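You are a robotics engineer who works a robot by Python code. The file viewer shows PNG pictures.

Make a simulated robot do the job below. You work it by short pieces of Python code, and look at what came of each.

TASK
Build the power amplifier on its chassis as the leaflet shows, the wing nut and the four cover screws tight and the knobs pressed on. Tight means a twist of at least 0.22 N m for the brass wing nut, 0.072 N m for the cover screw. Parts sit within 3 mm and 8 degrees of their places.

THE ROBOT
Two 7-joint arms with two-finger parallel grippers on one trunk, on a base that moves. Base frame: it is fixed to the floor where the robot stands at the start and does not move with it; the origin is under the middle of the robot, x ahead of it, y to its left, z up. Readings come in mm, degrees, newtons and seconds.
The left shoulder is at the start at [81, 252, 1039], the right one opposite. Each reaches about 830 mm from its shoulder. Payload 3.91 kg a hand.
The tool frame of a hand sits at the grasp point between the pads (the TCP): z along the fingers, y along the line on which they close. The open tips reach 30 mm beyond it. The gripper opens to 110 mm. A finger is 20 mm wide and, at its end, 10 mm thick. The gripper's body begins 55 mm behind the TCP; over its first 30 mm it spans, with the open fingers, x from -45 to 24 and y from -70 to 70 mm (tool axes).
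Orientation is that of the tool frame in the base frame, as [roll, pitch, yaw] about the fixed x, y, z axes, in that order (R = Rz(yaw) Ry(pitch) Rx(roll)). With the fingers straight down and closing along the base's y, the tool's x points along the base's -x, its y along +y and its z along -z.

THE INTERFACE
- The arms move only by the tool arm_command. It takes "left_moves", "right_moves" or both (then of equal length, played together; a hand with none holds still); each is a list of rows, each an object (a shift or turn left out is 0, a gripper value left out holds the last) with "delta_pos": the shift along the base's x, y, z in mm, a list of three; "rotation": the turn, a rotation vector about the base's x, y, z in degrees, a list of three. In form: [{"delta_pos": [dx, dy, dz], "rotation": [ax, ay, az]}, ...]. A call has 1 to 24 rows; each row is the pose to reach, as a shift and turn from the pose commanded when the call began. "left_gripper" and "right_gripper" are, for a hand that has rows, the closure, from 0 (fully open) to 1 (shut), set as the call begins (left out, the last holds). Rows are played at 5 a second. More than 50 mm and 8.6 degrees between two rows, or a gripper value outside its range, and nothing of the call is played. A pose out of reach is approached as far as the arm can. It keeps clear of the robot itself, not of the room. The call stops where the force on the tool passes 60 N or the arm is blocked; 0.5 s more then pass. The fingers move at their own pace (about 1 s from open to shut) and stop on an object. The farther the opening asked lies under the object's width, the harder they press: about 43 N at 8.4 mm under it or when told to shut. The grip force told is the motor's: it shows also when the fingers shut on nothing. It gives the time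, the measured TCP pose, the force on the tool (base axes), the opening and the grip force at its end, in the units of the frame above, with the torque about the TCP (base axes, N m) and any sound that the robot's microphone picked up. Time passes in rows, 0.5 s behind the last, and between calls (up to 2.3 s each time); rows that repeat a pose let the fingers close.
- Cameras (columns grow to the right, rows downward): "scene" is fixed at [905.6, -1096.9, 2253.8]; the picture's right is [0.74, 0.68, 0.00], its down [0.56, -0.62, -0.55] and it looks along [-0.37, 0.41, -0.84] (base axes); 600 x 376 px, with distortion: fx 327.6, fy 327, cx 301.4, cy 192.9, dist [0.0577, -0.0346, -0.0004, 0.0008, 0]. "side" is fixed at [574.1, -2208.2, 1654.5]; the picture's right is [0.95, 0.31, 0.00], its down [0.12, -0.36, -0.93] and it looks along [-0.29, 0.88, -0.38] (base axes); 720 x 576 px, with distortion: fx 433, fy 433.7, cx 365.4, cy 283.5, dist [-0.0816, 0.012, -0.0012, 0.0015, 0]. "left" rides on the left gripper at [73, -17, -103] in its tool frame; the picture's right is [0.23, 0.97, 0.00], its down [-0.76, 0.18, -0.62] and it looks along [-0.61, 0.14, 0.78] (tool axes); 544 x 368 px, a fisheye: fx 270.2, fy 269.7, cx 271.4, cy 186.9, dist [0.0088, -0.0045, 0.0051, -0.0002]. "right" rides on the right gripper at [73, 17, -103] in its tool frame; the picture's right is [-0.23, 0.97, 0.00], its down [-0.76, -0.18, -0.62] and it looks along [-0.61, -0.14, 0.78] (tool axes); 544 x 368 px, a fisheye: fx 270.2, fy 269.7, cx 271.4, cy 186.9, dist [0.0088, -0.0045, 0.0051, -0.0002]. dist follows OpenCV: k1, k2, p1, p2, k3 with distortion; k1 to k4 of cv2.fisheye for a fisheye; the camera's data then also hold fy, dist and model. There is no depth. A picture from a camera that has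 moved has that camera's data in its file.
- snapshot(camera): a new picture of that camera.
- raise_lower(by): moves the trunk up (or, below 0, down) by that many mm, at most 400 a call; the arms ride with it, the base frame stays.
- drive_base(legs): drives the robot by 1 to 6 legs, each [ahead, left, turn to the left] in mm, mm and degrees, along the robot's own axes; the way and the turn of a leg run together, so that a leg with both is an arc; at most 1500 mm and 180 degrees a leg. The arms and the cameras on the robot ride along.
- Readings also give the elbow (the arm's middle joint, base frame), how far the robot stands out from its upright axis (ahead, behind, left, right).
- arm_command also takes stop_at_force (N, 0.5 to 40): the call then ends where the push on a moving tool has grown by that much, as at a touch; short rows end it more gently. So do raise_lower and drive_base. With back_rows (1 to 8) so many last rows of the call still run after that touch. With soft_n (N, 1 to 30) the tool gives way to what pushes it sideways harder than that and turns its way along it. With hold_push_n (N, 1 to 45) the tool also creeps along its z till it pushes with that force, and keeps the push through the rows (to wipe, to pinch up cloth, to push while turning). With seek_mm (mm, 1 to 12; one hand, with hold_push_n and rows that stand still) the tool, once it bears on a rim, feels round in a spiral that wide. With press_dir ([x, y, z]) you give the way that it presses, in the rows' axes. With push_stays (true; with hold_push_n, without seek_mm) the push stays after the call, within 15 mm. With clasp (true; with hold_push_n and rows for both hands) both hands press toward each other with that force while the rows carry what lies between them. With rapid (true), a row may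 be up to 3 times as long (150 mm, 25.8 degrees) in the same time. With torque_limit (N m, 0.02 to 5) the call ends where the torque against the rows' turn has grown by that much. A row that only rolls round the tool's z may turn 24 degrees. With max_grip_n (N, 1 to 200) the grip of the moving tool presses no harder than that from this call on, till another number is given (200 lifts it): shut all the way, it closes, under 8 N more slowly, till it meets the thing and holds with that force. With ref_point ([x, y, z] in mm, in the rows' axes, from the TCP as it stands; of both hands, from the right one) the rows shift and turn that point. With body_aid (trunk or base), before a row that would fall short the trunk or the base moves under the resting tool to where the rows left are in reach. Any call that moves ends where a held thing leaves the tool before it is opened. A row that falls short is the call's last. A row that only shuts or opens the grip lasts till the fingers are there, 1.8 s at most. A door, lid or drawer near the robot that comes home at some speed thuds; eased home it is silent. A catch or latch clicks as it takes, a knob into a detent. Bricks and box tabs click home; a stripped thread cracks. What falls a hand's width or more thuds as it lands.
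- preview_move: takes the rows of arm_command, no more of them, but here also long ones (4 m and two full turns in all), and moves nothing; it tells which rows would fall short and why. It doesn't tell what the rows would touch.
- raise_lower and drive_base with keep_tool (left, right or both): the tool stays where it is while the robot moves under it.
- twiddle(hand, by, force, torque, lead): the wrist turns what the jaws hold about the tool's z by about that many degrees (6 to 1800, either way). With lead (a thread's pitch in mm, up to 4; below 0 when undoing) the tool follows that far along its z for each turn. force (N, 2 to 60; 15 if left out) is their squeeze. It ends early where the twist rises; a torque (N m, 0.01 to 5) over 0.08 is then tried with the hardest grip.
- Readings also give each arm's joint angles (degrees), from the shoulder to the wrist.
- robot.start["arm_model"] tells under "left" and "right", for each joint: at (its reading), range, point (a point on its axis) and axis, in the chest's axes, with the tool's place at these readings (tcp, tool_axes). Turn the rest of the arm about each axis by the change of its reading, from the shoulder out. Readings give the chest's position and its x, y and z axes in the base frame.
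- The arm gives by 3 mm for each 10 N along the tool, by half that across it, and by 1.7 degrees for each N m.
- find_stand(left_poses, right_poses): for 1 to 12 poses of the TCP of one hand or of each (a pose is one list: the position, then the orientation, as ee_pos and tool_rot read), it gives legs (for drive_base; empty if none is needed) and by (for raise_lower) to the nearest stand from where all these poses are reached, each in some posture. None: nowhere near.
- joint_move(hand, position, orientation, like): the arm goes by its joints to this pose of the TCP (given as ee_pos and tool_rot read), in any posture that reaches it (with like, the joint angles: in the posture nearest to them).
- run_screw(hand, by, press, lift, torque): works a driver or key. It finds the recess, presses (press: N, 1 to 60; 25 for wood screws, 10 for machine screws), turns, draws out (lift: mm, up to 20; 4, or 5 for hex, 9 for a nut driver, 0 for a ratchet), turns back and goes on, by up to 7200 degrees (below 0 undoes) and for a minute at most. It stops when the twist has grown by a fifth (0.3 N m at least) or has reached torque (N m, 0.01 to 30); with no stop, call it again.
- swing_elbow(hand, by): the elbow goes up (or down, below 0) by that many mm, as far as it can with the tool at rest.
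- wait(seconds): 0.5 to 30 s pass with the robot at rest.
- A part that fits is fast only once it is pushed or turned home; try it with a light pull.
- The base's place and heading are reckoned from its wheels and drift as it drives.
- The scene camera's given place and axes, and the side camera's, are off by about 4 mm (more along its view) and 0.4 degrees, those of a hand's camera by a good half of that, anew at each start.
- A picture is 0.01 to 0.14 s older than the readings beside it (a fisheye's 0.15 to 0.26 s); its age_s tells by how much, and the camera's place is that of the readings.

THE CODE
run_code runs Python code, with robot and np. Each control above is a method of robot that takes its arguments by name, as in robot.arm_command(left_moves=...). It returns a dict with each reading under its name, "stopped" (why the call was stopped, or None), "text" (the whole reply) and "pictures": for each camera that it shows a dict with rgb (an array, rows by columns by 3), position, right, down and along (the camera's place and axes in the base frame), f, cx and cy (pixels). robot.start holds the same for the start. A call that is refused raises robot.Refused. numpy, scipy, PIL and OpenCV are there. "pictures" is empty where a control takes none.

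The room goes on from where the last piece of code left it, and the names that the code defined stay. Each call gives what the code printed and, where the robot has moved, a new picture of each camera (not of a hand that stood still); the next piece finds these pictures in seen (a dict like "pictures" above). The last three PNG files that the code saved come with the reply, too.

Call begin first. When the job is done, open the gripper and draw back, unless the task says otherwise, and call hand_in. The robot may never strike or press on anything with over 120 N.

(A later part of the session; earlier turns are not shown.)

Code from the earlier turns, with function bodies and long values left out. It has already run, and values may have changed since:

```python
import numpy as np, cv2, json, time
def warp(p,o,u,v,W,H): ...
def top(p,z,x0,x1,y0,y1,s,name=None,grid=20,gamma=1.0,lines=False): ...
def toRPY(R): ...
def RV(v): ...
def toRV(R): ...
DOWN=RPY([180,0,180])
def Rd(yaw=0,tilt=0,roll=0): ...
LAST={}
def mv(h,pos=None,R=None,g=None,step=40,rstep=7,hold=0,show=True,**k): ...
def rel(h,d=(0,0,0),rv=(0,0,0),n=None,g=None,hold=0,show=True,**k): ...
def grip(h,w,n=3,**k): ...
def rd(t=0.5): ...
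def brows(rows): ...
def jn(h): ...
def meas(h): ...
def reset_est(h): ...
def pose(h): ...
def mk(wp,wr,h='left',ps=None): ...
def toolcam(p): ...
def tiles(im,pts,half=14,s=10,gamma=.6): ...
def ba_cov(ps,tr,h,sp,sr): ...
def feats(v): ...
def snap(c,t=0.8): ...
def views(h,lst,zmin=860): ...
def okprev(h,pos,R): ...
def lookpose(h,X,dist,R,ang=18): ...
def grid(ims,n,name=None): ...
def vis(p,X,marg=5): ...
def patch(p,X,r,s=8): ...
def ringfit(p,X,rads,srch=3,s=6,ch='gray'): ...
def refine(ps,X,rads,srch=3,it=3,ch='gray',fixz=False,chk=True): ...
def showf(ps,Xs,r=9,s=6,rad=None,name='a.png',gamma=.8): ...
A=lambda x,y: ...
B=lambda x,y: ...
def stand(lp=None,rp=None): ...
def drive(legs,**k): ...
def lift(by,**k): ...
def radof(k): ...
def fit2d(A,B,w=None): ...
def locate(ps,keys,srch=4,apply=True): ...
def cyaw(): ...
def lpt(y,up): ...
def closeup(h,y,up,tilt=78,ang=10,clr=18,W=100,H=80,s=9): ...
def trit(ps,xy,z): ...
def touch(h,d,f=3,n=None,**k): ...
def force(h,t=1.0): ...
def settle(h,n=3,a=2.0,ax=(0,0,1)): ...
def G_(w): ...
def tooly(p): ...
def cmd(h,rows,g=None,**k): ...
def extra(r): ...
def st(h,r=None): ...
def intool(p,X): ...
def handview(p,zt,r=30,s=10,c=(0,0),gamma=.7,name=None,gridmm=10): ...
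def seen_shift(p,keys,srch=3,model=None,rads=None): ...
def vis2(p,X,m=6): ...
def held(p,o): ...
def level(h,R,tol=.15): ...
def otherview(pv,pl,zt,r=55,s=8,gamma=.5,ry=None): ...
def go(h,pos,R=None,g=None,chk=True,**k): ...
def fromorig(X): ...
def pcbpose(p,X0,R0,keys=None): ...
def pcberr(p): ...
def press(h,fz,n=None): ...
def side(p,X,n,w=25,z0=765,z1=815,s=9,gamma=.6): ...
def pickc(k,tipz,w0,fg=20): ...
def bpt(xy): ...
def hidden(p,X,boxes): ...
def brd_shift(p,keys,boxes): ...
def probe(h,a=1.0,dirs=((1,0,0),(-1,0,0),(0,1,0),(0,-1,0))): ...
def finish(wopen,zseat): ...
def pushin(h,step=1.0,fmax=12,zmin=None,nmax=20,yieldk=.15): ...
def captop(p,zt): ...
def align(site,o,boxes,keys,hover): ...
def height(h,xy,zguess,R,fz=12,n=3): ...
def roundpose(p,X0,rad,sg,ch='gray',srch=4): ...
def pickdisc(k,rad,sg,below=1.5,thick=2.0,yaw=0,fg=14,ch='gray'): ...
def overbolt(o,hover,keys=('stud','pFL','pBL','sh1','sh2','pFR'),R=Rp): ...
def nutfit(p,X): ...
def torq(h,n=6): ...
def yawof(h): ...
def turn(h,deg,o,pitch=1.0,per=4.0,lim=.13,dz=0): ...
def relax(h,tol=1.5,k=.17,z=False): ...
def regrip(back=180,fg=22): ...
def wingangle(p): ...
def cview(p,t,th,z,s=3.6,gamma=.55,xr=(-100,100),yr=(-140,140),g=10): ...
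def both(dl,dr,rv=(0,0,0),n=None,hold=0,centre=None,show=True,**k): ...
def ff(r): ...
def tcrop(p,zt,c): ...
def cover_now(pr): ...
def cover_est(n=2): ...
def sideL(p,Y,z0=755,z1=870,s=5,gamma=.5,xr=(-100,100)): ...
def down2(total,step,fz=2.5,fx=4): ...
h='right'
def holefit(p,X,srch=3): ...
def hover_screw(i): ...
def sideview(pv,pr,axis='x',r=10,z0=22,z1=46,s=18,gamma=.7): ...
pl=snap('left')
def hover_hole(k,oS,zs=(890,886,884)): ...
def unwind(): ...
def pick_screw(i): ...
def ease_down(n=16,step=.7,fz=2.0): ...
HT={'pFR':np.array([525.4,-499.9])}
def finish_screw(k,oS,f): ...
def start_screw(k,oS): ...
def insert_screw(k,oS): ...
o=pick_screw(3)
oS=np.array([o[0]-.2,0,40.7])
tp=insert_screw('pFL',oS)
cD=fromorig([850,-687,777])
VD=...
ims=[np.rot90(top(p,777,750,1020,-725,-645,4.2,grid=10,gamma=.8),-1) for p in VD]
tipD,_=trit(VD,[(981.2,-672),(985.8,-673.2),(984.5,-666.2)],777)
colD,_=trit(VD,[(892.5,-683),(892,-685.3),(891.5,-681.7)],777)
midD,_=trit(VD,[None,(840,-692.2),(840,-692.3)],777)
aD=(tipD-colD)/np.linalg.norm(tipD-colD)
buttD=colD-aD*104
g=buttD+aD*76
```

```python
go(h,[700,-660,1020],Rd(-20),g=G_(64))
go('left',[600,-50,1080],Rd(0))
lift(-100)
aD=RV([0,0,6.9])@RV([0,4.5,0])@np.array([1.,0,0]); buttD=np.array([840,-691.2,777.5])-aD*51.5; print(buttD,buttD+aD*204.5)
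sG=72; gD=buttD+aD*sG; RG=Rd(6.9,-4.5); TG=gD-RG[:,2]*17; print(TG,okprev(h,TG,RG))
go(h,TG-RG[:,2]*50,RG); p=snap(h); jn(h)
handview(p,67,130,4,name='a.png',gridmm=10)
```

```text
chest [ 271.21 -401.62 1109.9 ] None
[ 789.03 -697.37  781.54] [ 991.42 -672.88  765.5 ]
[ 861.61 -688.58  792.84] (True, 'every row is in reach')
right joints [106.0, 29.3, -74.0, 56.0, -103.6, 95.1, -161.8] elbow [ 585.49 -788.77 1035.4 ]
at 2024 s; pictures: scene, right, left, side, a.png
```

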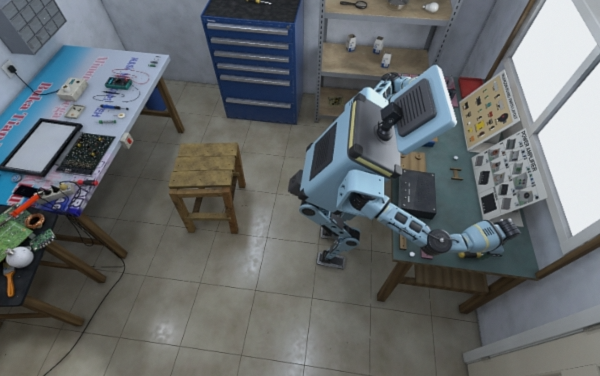

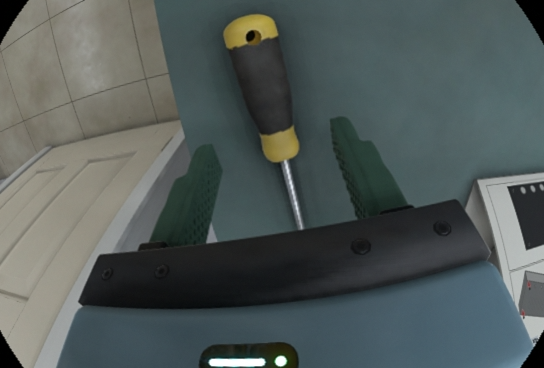

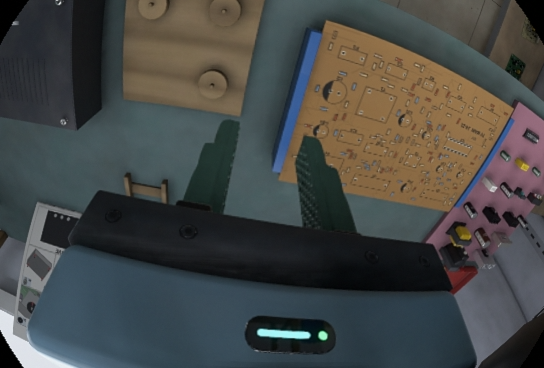

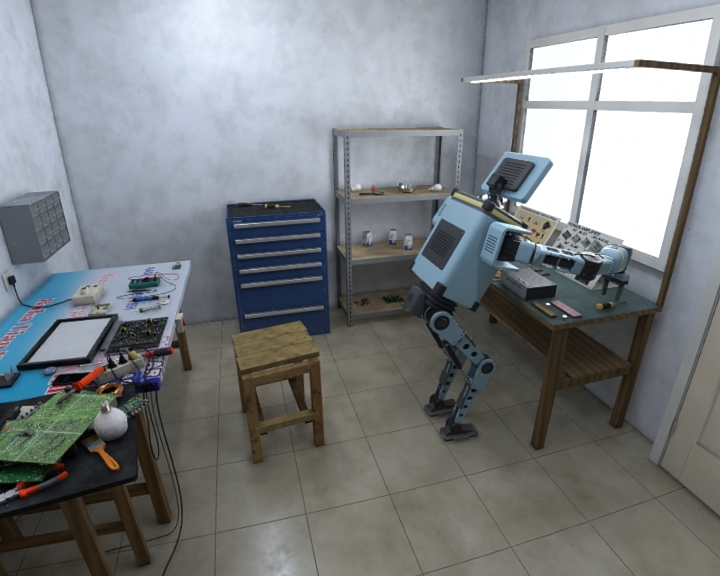

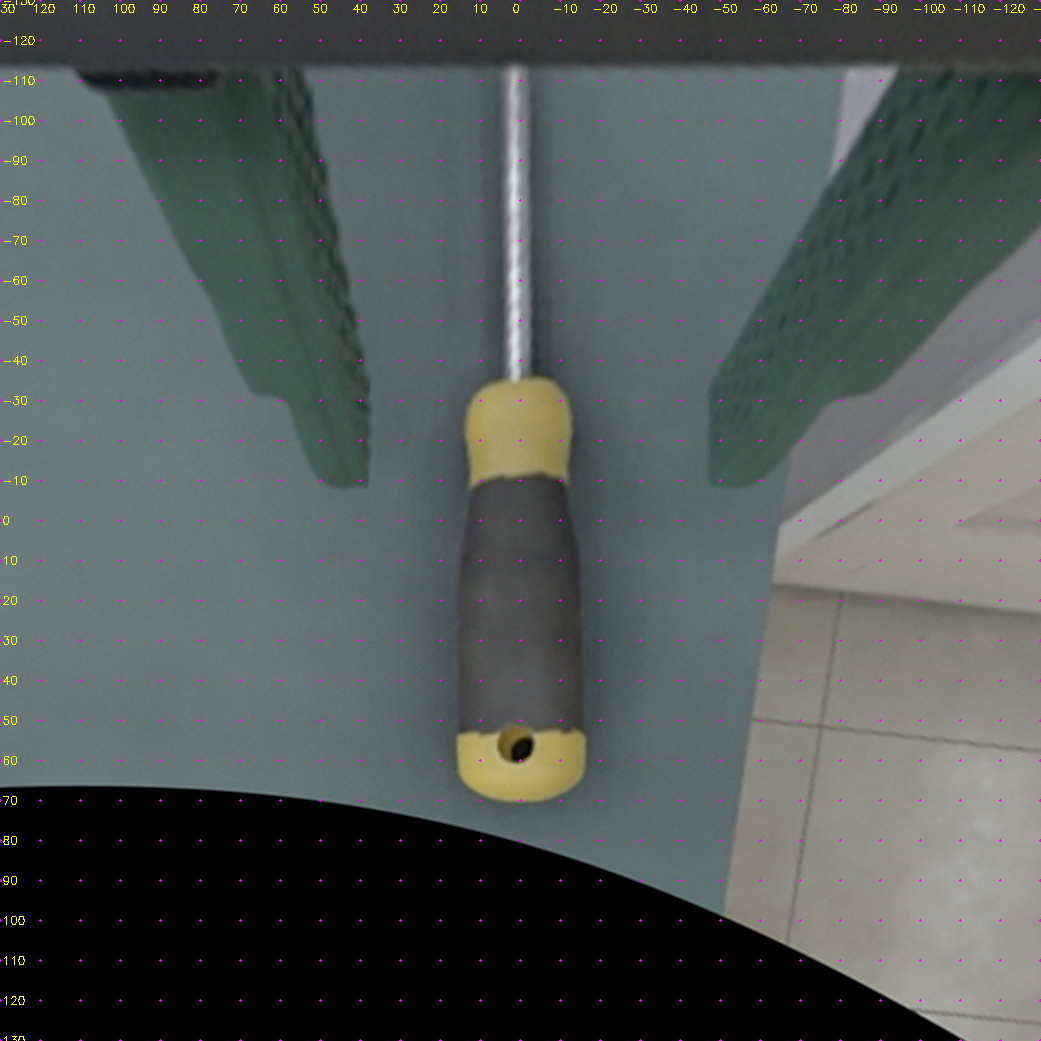

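```python
TG=TG-RG[:,0]*1.0+np.array([0,0,.7])
go(h,TG-RG[:,2]*20,RG,g=G_(50))
r=mv(h,TG,RG,step=2,stop_at_force=3)
r=grip(h,0,n=7,max_grip_n=200); pD0=snap(h); TG0,RG0=pose(h)
r=rel(h,[0,0,4],n=4,hold=2); r=rel(h,[0,0,36],n=6,hold=3); pD1=snap(h)
grid([handview(q,17,90,3,gridmm=10) for q in(pD0,pD1)],2,'a.png')
```

```text
right pos [ 861.8 -687.6  791.9] est [ 862.5 -688.3  793.2] dR [-0.1  4.6  7. ] F [-0.9 -0.7 -0.4] T [ 0.01 -0.01  0.02] w 50.6 gf 0.0 
right pos [ 861.8 -687.5  792.1] est [ 862.5 -688.3  793.2] dR [-0.1  4.6  7. ] F [-0.1  0.1 -0. ] T [-0.01  0.01  0.02] w 30.0 gf 42.5 
right pos [ 861.8 -688.7  796.9] est [ 862.5 -688.3  797.1] dR [-0.1  4.6  7. ] F [ 0.1 -0.2 -0.6] T [ 0.01  0.05 -0.02] w 30.0 gf 42.8 
right pos [ 862.5 -689.1  833.1] est [ 862.5 -688.4  833.1] dR [-0.1  4.6  7. ] F [ 0.1 -0.2 -0.8] T [0.01 0.02 0.03] w 30.0 gf 43.3
at 2036 s; pictures: scene, right, side, a.png
```

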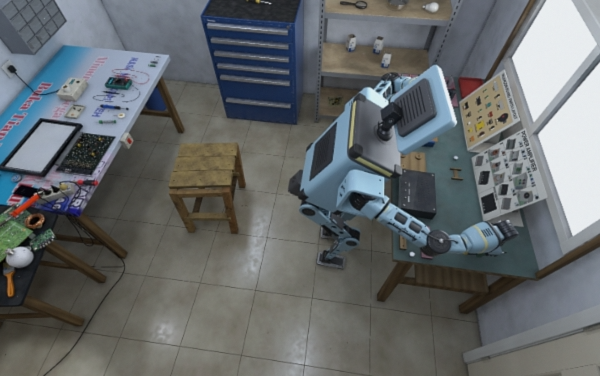

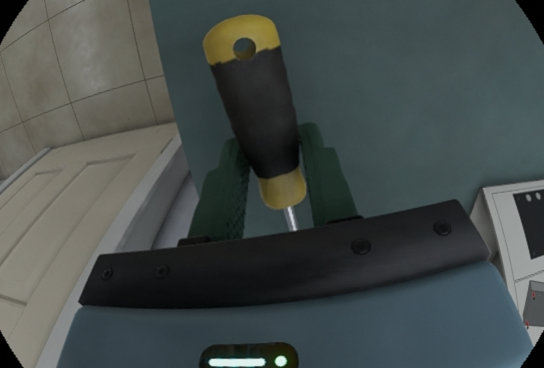

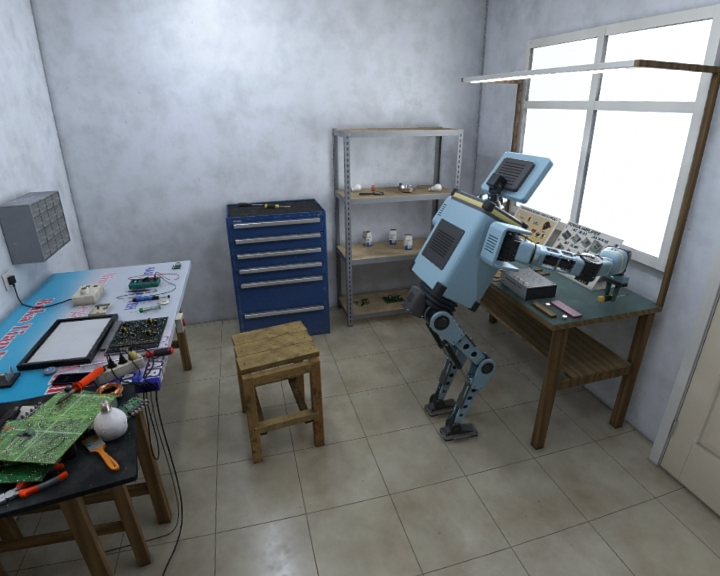

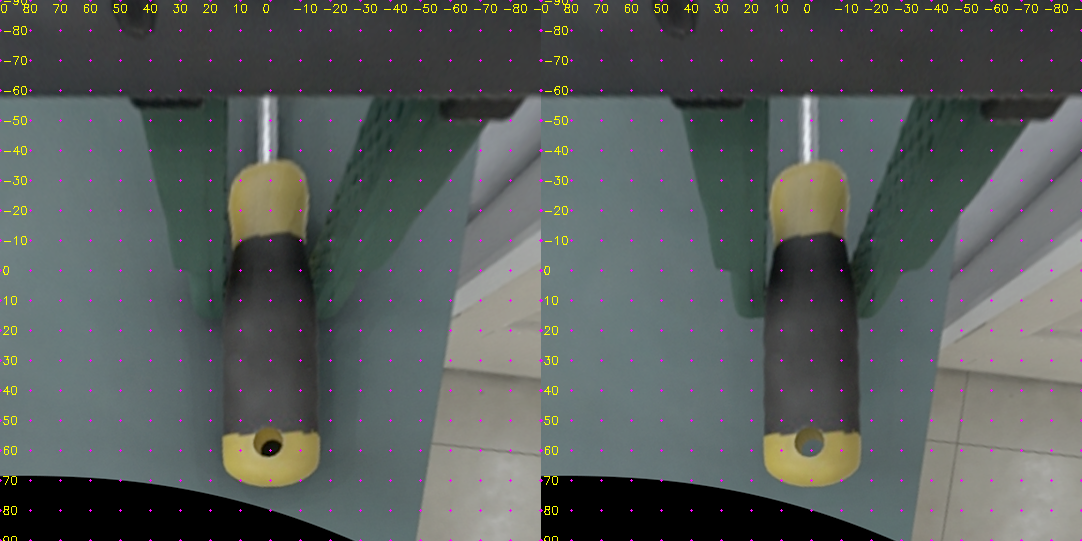

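```python
go(h,[800,-680,930],Rd(-10,-4.5)); go(h,[680,-600,960],Rd(-90))
lift(100)
uY=-20  # right hand points to +y, turned 20 deg toward +x
RH=RV([0,0,uY])@RV([90,0,0])@Rd(-90); print(RH.round(2))
PH=np.array([630,-410,1020.]); TH=PH-RH[:,2]*17
print(okprev(h,TH,RH))
go(h,[640,-500,1050],RV([45,0,0])@Rd(-90)); go(h,TH,RH); jn(h); level(h,RH)
for yw in(uY,uY-90): print(okprev('left',PH+[0,0,110],Rd(yw)))
```

```text
chest [ 240.65 -402.91 1215.  ] None
[[-0.    0.94  0.34]
 [ 0.   -0.34  0.94]
 [ 1.    0.   -0.  ]]
(True, 'every row is in reach')
right joints [41.6, 41.0, -48.6, 123.1, -91.6, 16.9, -41.7] elbow [ 383.11 -855.36  971.8 ]
(True, 'every row is in reach')
(True, 'every row is in reach')
at 2050 s; pictures: scene, right, left, side
```

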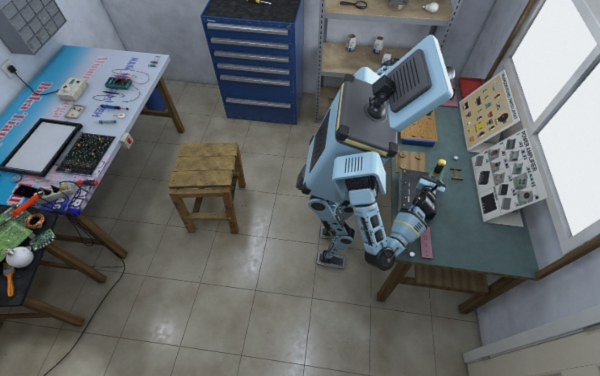

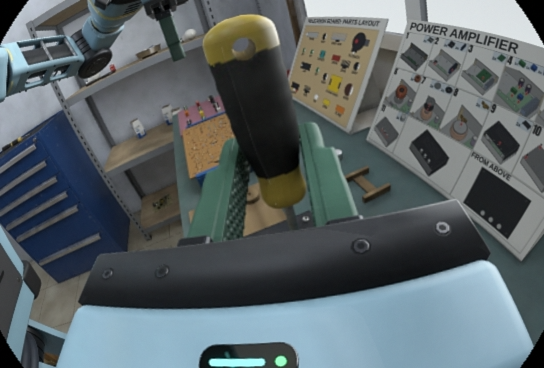

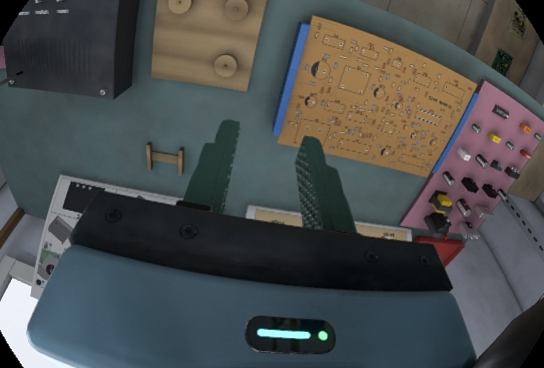

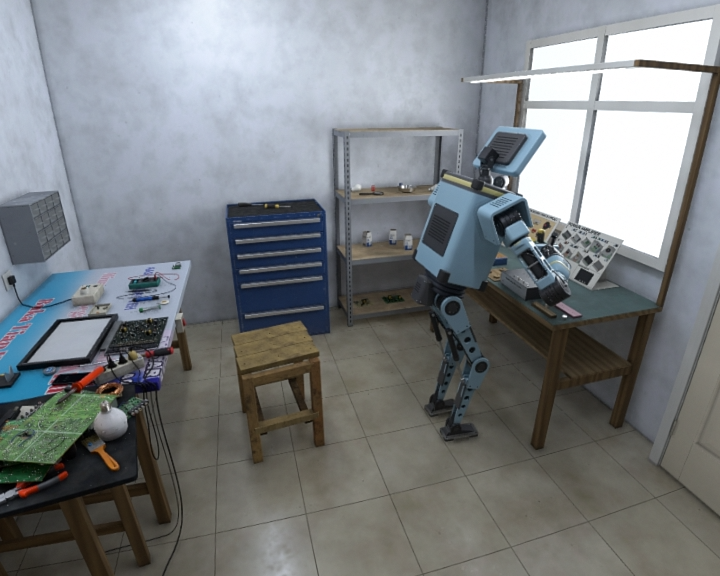

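```python
pR=snap('right'); XD=PH+[0,0,-25]
go('left',[600,-150,1080],Rd(0,0,-45),g=G_(100))
VL=views('left',[(XD,230,-37,0,-85),(XD,230,10,0,-85),(XD,230,45,0,-85)],zmin=880)
def axview(p,P0,a,s0,s1,w=25,s=4.5,gamma=.7,g=10):
    """view of the plane through the line P0+a*s facing the camera; s runs to the right"""
    n=P0+a*(s0+s1)/2-p['position']; n-=a*(n@a); n/=np.linalg.norm(n); t=np.cross(a,n)
    im=warp(p,P0+a*s0-t*w,a/s,t/s,int((s1-s0)*s),int(2*w*s)+1); im=(255*(im/255.)**gamma).astype(np.uint8)
    for x in range(int(np.ceil(s0/g)*g),int(s1)+1,g):
        cv2.putText(im,str(x),(int((x-s0)*s)-8,10),0,.33,(255,255,0),1)
        for y in range(-int(w//5)*5,int(w)+1,5): cv2.circle(im,(int(round((x-s0)*s)),int(round((y+w)*s))),1,(255,0,255) if y else (255,0,0),-1)
    return im,t
B0=held(pR,[71.5,0,17]); a0=-pR['Rt'][:,0]
out=[axview(p,B0,a0,-10,215,s=5) for p in VL]; print([o_[1].round(2) for o_ in out])
grid([o_[0] for o_ in out],1,'a.png')
```

```text
<string>:9: UserWarning: Gimbal lock detected. Setting third angle to zero since it is not possible to uniquely determine all angles.
[array([-0.94,  0.34, -0.  ]), array([-0.89, -0.46, -0.  ]), array([-0.47, -0.89, -0.  ])]
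at 2061 s; pictures: scene, right, left, side, a.png
```

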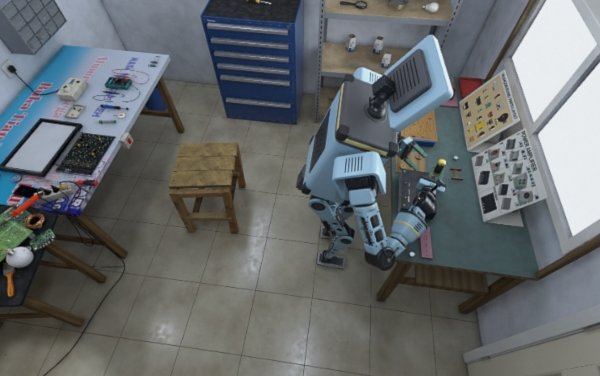

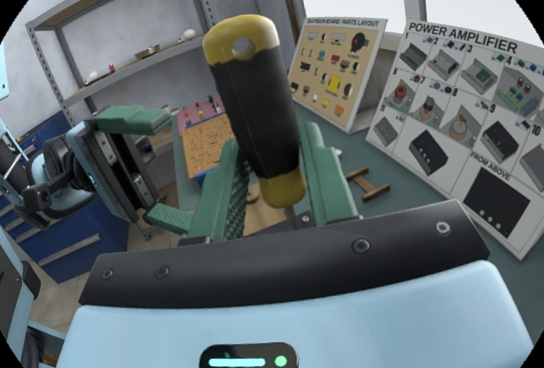

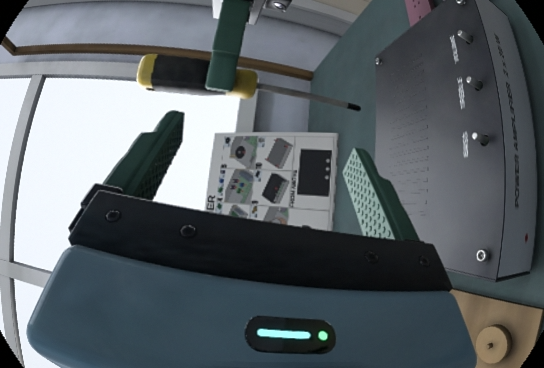

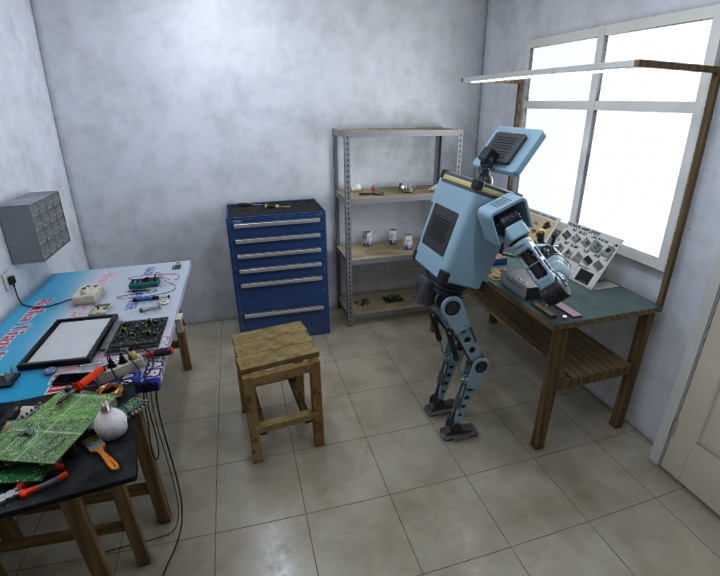

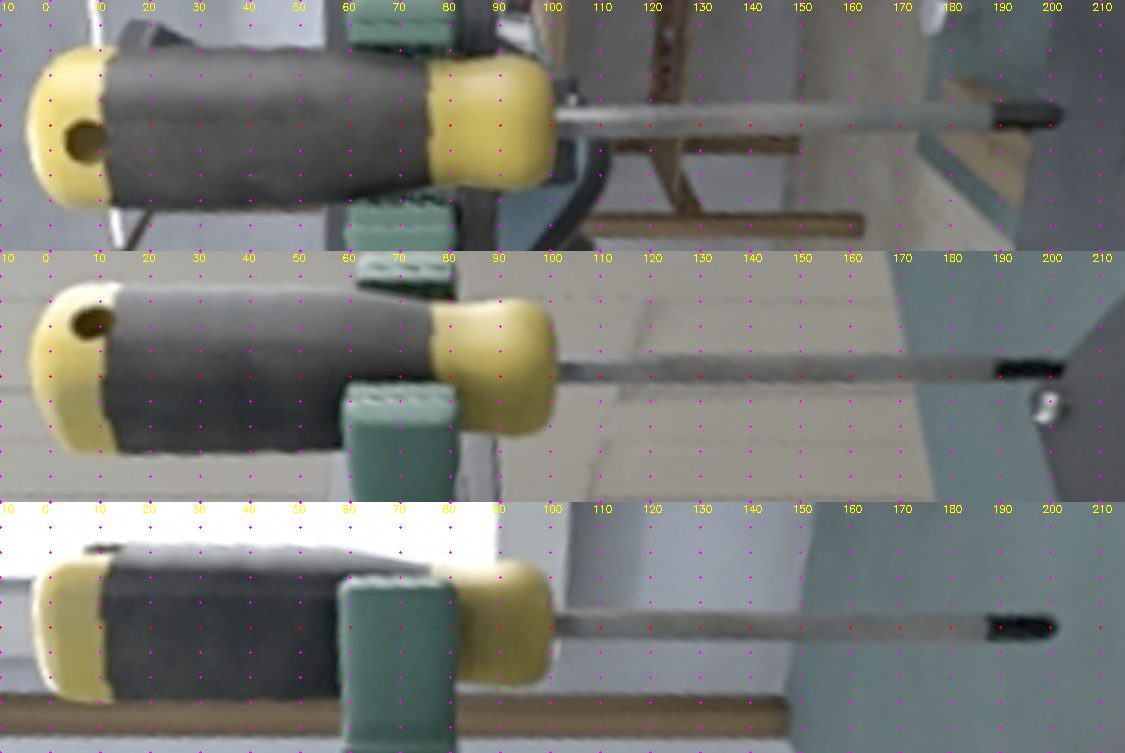

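```python
rel('right',rv=[.75,.6,0],n=1,hold=2,ref_point=RH[:,2]*17,show=False)
pR=snap('right'); G0=held(pR,[0,0.2,17.3]); print(G0)
RLh=Rd(uY)
rel('left',[-30,60,40],n=4,show=False)
go('left',[600,-230,1130],Rd(0,0,-30),g=G_(54)); go('left',G0+[0,60,135],RLh); go('left',G0+[0,0,125],RLh); level('left',RLh)
print(okprev('left',G0+[0,0,45],RLh)); jn('left')
go('left',G0+[0,0,112],None)
pl=snap('left'); pR=snap('right')
grid([handview(pl,pl['tcp'][2]-(G0[2]+66),45,6,gridmm=10),handview(pR,17,45,6,c=(45,0),gridmm=10)],2,'a.png')
```

```text
[ 631.02 -410.42 1020.1 ]
  !! off target [ 27.38 -52.36 -36.52] [ 0.05 -0.37 -0.08]
  >> left hand out of reach, approached as far as the arm can: row 1 (row 1: joint 4 at its end (1 is at the shoulder); short by 11.0 mm and 0.0 degrees)
Traceback (most recent call last):
  File "code154", line 5, in <module>
    go('left',[600,-230,1130],Rd(0,0,-30),g=G_(54)); go('left',G0+[0,60,135],RLh); go('left',G0+[0,0,125],RLh); level('left',RLh)
    ~~^^^^^^^^^^^^^^^^^^^^^^^^^^^^^^^^^^^^^^^^^^^^^
RuntimeError: not in reach: left hand would fall short: row 1, 2, 3, 4, 5, 6 (row 1: joint 4 at its end (1 is at the shoulder); short by 27.0 mm and 11.0 degrees; another posture of the arm reaches the last pose; with body_aid the robot looks for a place from which the rows are in reach)
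at 2063 s; pictures: scene, right, left, side
```

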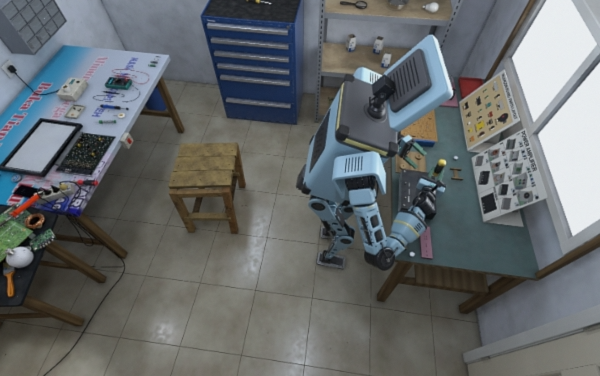

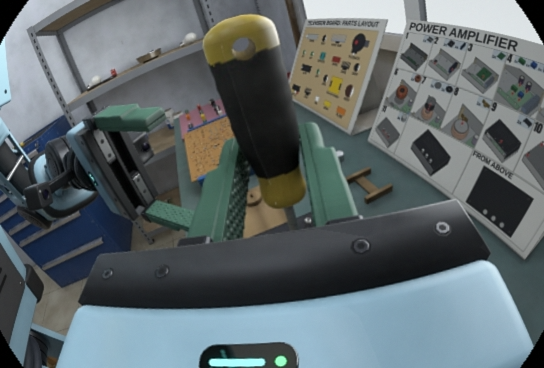

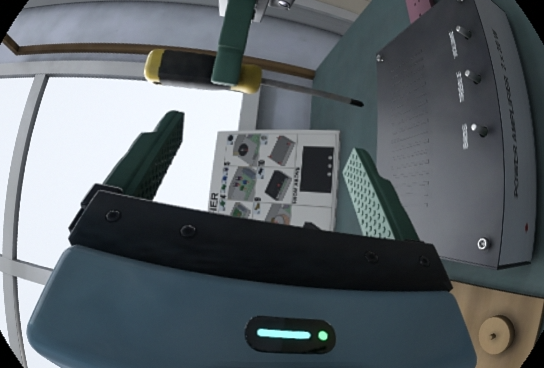

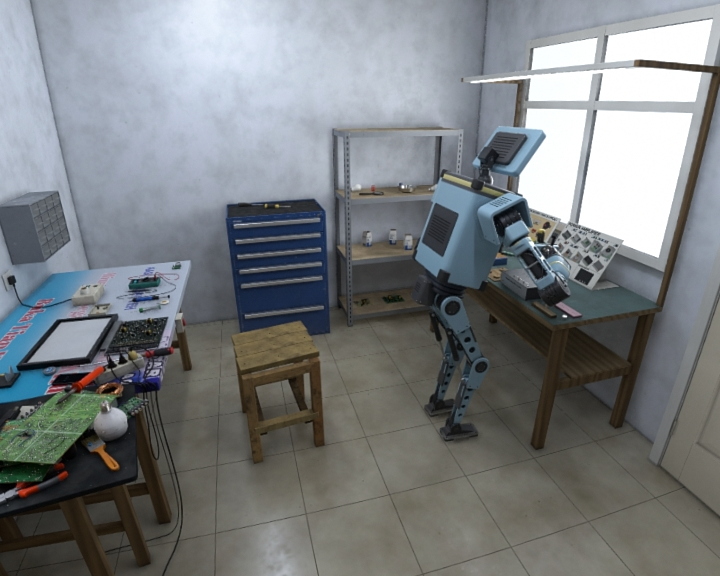

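```python
rd(.5); reset_est('left'); st('left'); jn('left')
R1=Rd(10,0,-85); T1=lookpose('left',XD,245,R1,17); print(T1,okprev('left',T1,R1))
go('left',T1,R1)
go('left',[620,-200,1080],Rd(0,0,-45),g=G_(54)); go('left',G0+[0,110,135],RLh); go('left',G0+[0,0,125],RLh); level('left',RLh)
print(okprev('left',G0+[0,0,45],RLh)); jn('left')
go('left',G0+[0,0,112],None)
pl=snap('left'); pR=snap('right')
grid([handview(pl,pl['tcp'][2]-(G0[2]+66),45,6,gridmm=10),handview(pR,17,45,6,c=(45,0),gridmm=10)],2,'a.png')
```

```text
left pos [ 548.4 -315.3  991.9] est [ 548.4 -315.3  991.9] dR [-85.1  -0.2  44.9] F [-0.  -0.3  0.3] T [-0.02  0.02  0.01] w 99.6 gf 0.0 
left joints [-3.0, 26.6, -21.6, 143.8, 33.5, -28.6, 73.7] elbow [173.61  -8.83 915.  ]
[ 608.38 -279.5   989.51] (True, 'every row is in reach')
(True, 'every row is in reach')
left joints [119.2, 11.5, -81.0, 96.4, 102.0, -99.7, 66.4] elbow [ 582.22 -114.51 1276.3 ]
at 2077 s; pictures: scene, left, side, a.png
```

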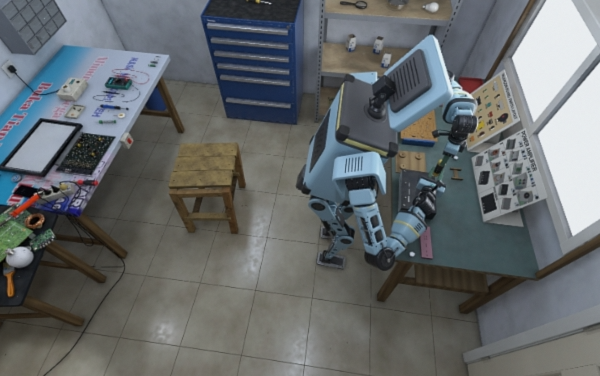

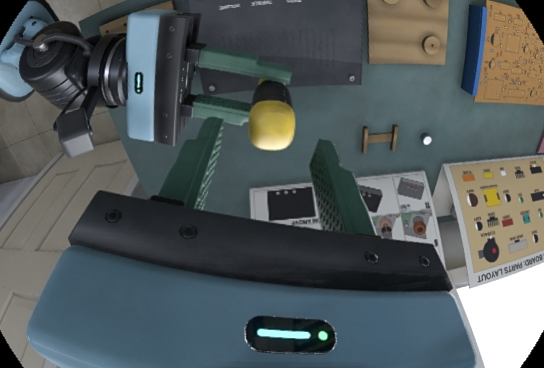

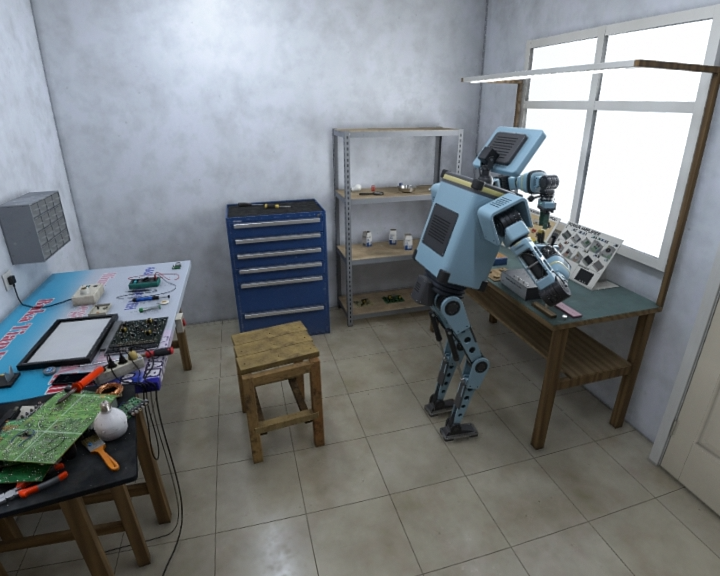

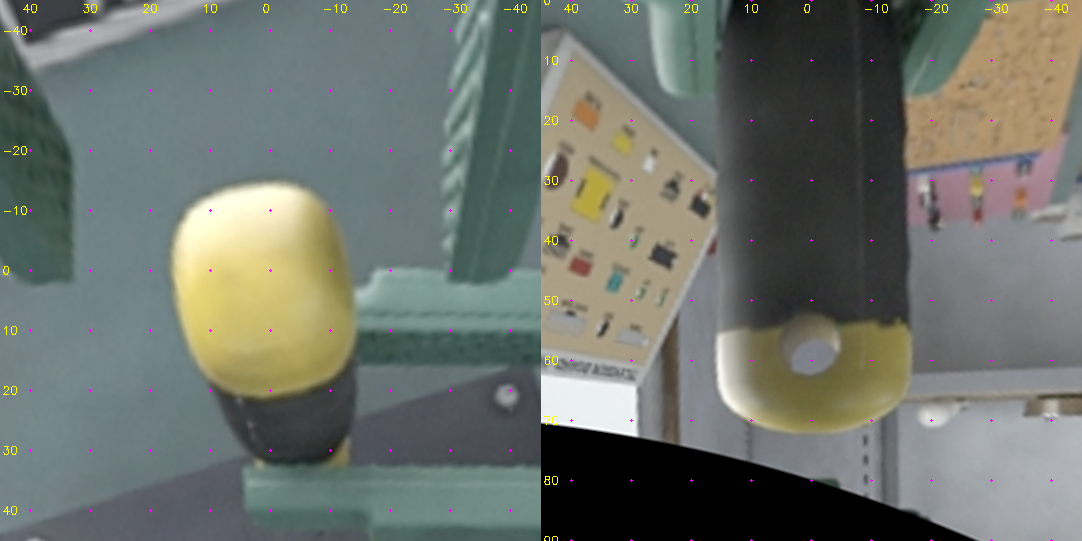

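```python
RLh=Rd(-10); go('left',G0+[0,0,112],RLh); level('left',RLh)
r=mv('left',G0+[0,0,46],None,step=5,stop_at_force=3); extra(r)
pl=snap('left'); pR=snap('right')
print('left tcp in right tool',intool(pR,pl['tcp']))
near=intool(pR,held(pl,[0,-37,30])); print(near)
grid([handview(pl,pl['tcp'][2]-(G0[2]+66),45,6,gridmm=10),handview(pR,near[2],45,6,c=(45,0),gridmm=10)],2,'a.png')
```

```text
left pos [ 631.6 -410.5 1066. ] est [ 631.1 -410.4 1066.1] dR [ -0.1  -0.1 -10. ] F [0.4 0.2 0.6] T [-0.01  0.03  0.  ] w 54.2 gf 0.0 
left tcp in right tool [45.96 -0.26 18.07]
[ 16.53   6.86 -18.71]
at 2085 s; pictures: scene, left, side, a.png
```

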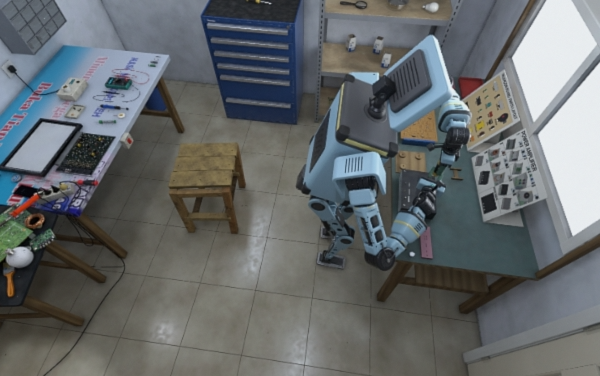

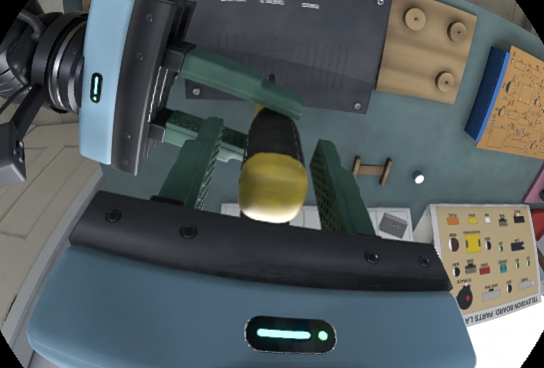

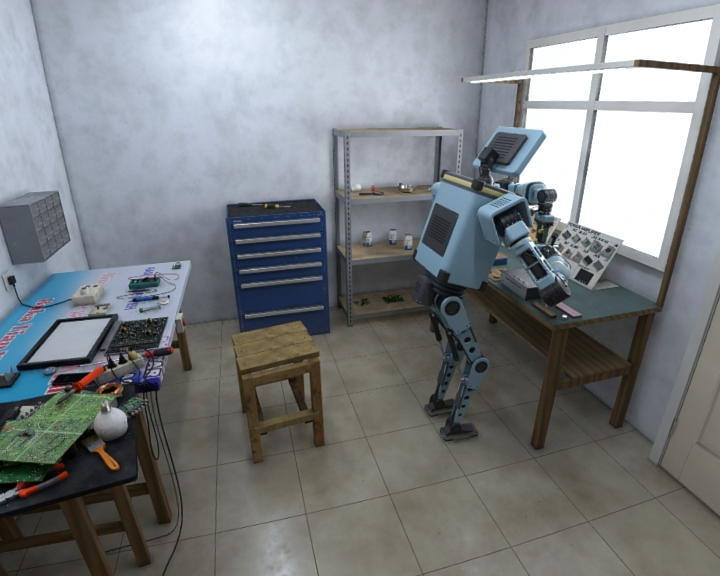

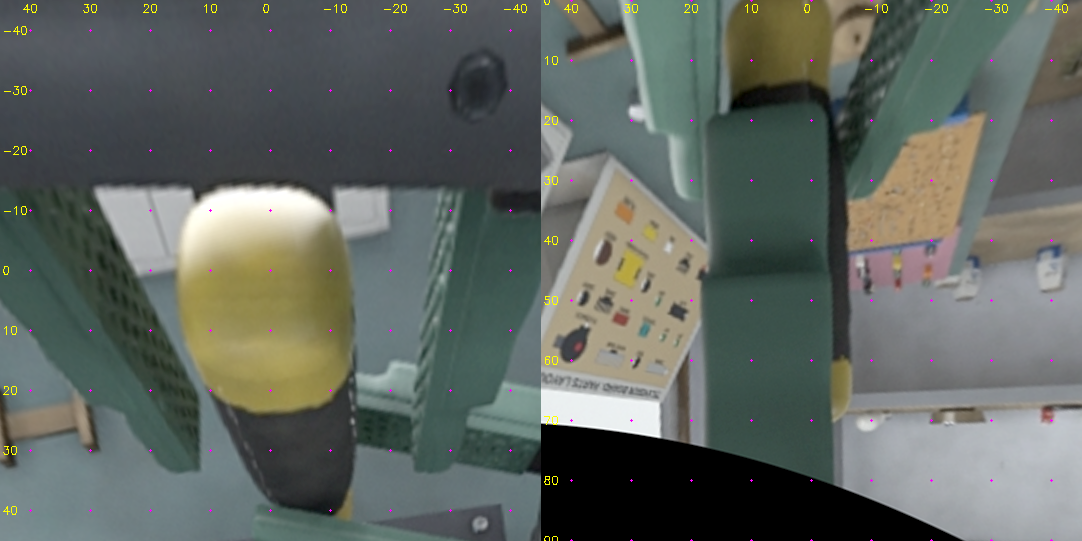

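```python
rel('left',-pR['Rt'][:,1]*.3+pl['Rt'][:,1]*.3,n=1,hold=1,show=False)
r=grip('left',0,n=7,max_grip_n=200); rd(.5); st('right'); st('left')
HOV=dict(L=pose('left'),R=pose('right'))
if 27<LAST['left_width']<36:
    r=grip('right',56,n=5); rd(.5); st('left')
    r=rel('right',-RH[:,2]*70,n=7,stop_at_force=4)
pl=snap('left'); pR=snap('right')
```

```text
left pos [ 631.4 -410.1 1066.3] est [ 630.9 -410.  1066.1] dR [ 0.6  0.  -9.9] F [0.8 2.5 0.3] T [ 0.11  0.02 -0.01] w 29.0 gf 43.6 
right pos [ 624.5 -427.5 1020.3] est [ 624.5 -426.3 1019.8] dR [-132.3   88.9  117.5] F [-0.9 -3.4 -1.3] T [ 0.02 -0.04  0.01] w 30.2 gf 42.9 
left pos [ 631.4 -410.1 1066.3] est [ 630.9 -410.  1066.1] dR [ 0.6  0.  -9.9] F [1.4 3.5 0.4] T [ 0.16  0.   -0.03] w 29.0 gf 43.1 
right pos [ 623.9 -426.  1020.5] est [ 624.4 -426.3 1019.9] dR [-111.1   88.6  138.6] F [-0.3 -0.6 -0.3] T [-0.    0.01  0.01] w 55.6 gf 0.1 
left pos [ 631.9 -411.9 1066.3] est [ 630.9 -410.  1066.1] dR [ 0.4 -0.1 -9.9] F [ 0.2 -0.   0. ] T [0.01 0.05 0.01] w 29.0 gf 42.8 
right pos [ 600.1 -493.9 1020.7] est [ 600.5 -492.3 1020. ] dR [-111.1   88.5  138.6] F [ 0.1  0.4 -0.3] T [ 0.02 -0.01 -0.01] w 55.6 gf 0.1
at 2095 s; pictures: scene, right, left, side
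```

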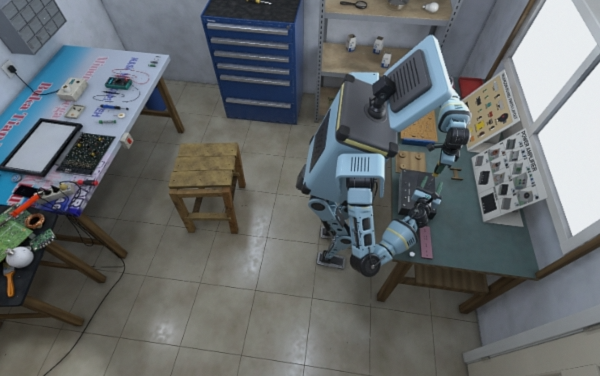

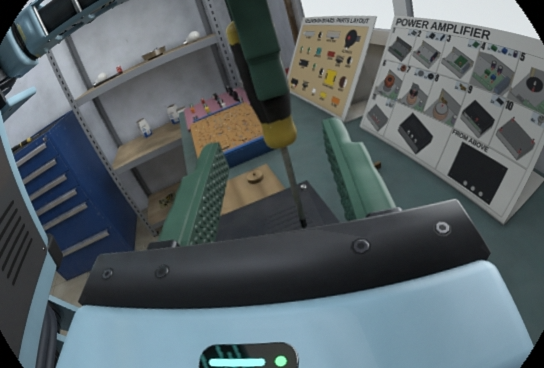

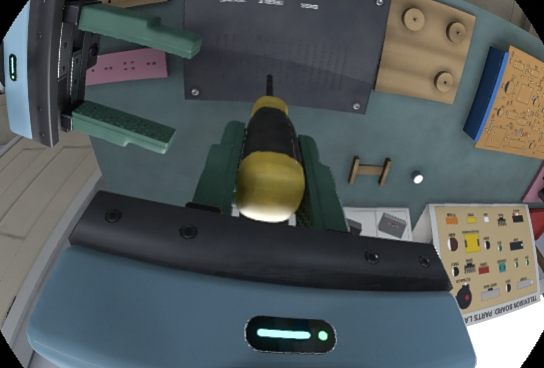

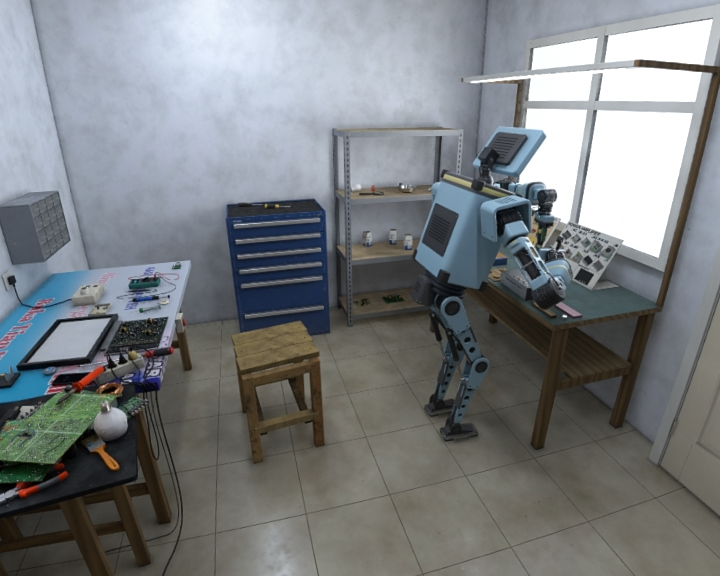

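```python
oT=np.array([0,0,177.5])
go('left',[630,-380,1120],Rd(-10))
XT=np.array([630,-380,1120-170.])
RO=Rd(-17,0,85); TO=lookpose('right',XT,200,RO,17); print(TO)
rel('right',-RH[:,2]*30,n=3,show=False)
go('right',TO+[0,-20,20],RO,g=G_(60)); go('right',TO,RO); jn('right')
def tipviews(yaws):
    out=[]
    for yw in yaws:
        go('left',[630,-380,1120],Rd(yw)); pl=snap('left'); pv=snap('right',0); out.append((pl,pv)); print(yw,LAST['left_joint angles'][6])
    return out
TV=tipviews([-10,-100,-190,-100,-10,80] if 0 else [-10,-100,-190])
ims=[]
for pl,pv in TV:
    im,t=axview(pv,pl['tcp'],pl['Rt'][:,2],60,190,w=12,s=8.5); ims.append(im); print(pl['Rt'].T@t)
grid(ims,1,'a.png')
handview(TV[0][0],177.5,15,14,gridmm=5,name='b.png')
```

```text
[ 617.75 -469.75  940.76]
right joints [21.4, 31.1, -25.7, 115.7, -82.7, 41.3, -154.8] elbow [ 300.52 -812.76  914.9 ]
-10 76.3
-100 -13.4
-190 -103.5
[-0.91 -0.41  0.  ]
[-0.41  0.91 -0.  ]
[ 0.91  0.42 -0.  ]
at 2112 s; pictures: scene, right, left, side, a.png, b.png
```

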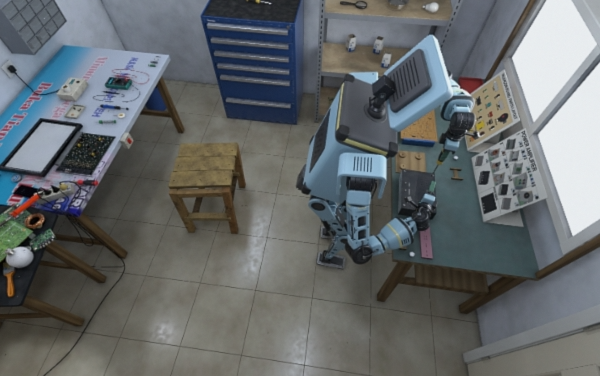

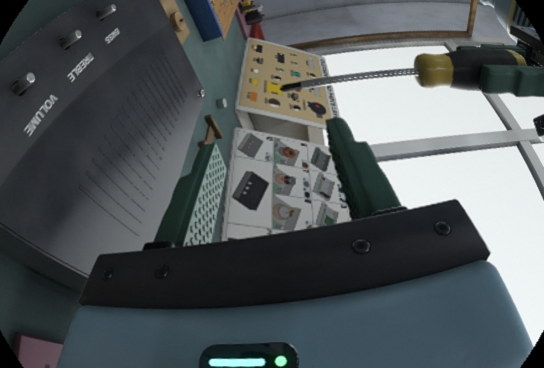

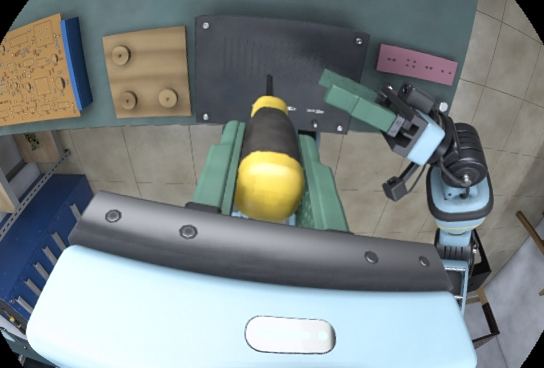

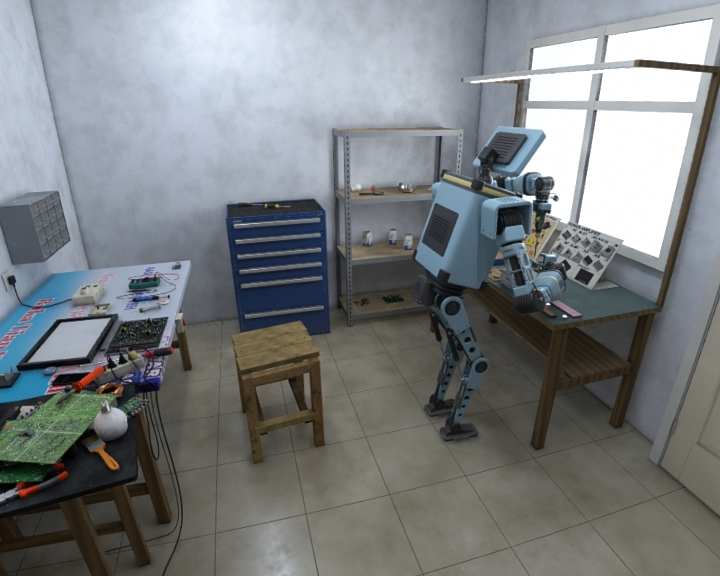

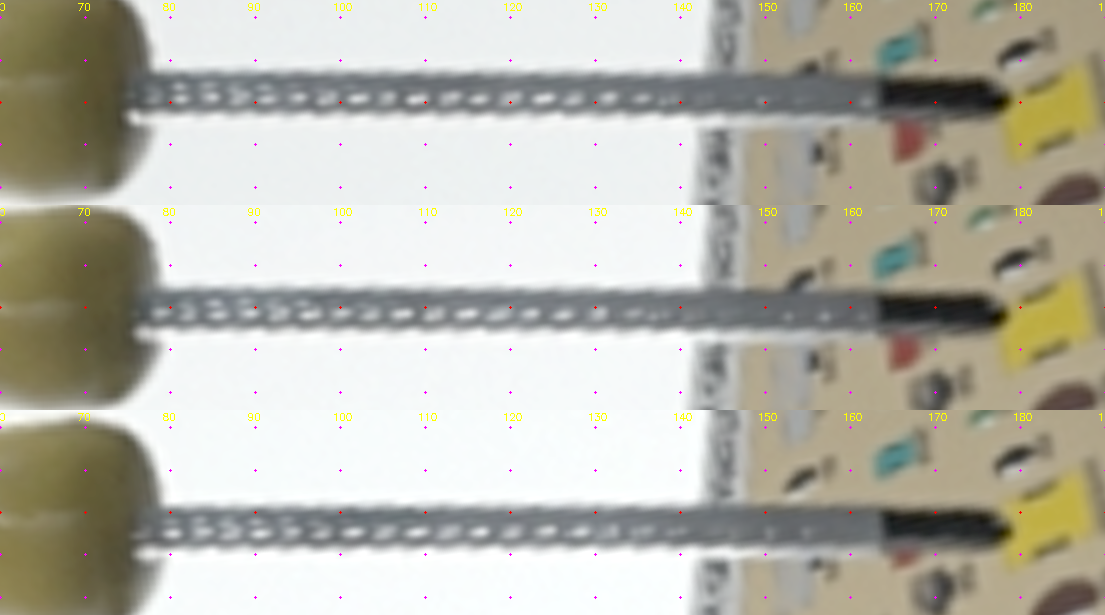

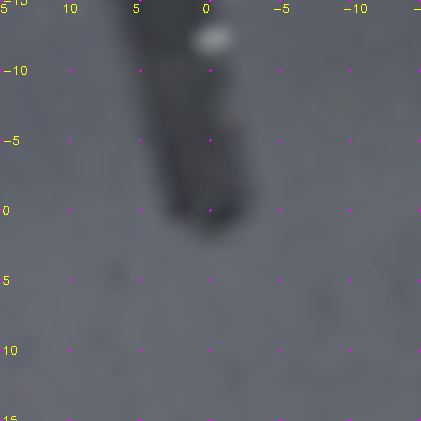

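```python
oT=np.array([0.9,0.3,178.5])
go('left',[630,-380,1100],Rd(-100),chk=False); go('left',[600,-330,1070],Rd(-10))
go('right',[600,-620,960],Rd(-10,0,60)); jn('right')
h='left'
def over_screw(k,zh=839.3,yaw=-10):
    X=np.r_[HT[k],zh]; R=Rd(yaw); off=R@oT
    p_=pose(h)[0]
    go(h,X-off+[0,0,26],R); level(h,R,.1); E=[]; ps=[]
    for dz in(22,18):
        p_=pose(h)[0]; go(h,[p_[0],p_[1],zh+178.5+dz],None); p=snap(h); ps.append(p)
        Y=ringfit(p,X,[(4.0,1)],3.5); E.append((held(p,oT)-Y)[:2]); print('head',(Y-X)[:2].round(1),'tip-head',E[-1].round(1),toRPY(p['Rt']@DOWN.T).round(2))
    e=np.mean(E,0); rel(h,[-e[0],-e[1],-12],n=4,hold=2); p=snap(h); ps.append(p)
    grid([handview(q,q['tcp'][2]-zh,14,12,gridmm=5) for q in ps],3,'a.png'); jn(h)
over_screw('pFL')
```

```text
right joints [22.0, 58.0, -14.7, 120.7, -75.0, 58.3, -147.3] elbow [ 296.83 -931.9  1029.5 ]
head [-0.3 -0. ] tip-head [ 0.3 -0. ] [ -0.03  -0.1  -10.11]
head [-0.6 -0.3] tip-head [0.3 0.2] [  0.01  -0.04 -10.04]
left pos [ 534.  -284.3 1024.4] est [ 533.6 -284.7 1023.9] dR [  0.   -0.1 -10.1] F [-0.2  0.  -1.1] T [-0.03  0.05  0.01] w 29.0 gf 42.6 
left joints [118.7, 35.6, -98.2, 134.1, 94.1, -82.7, 87.3] elbow [ 541.74   19.38 1251.6 ]
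at 2130 s; pictures: scene, right, left, side, a.png
```

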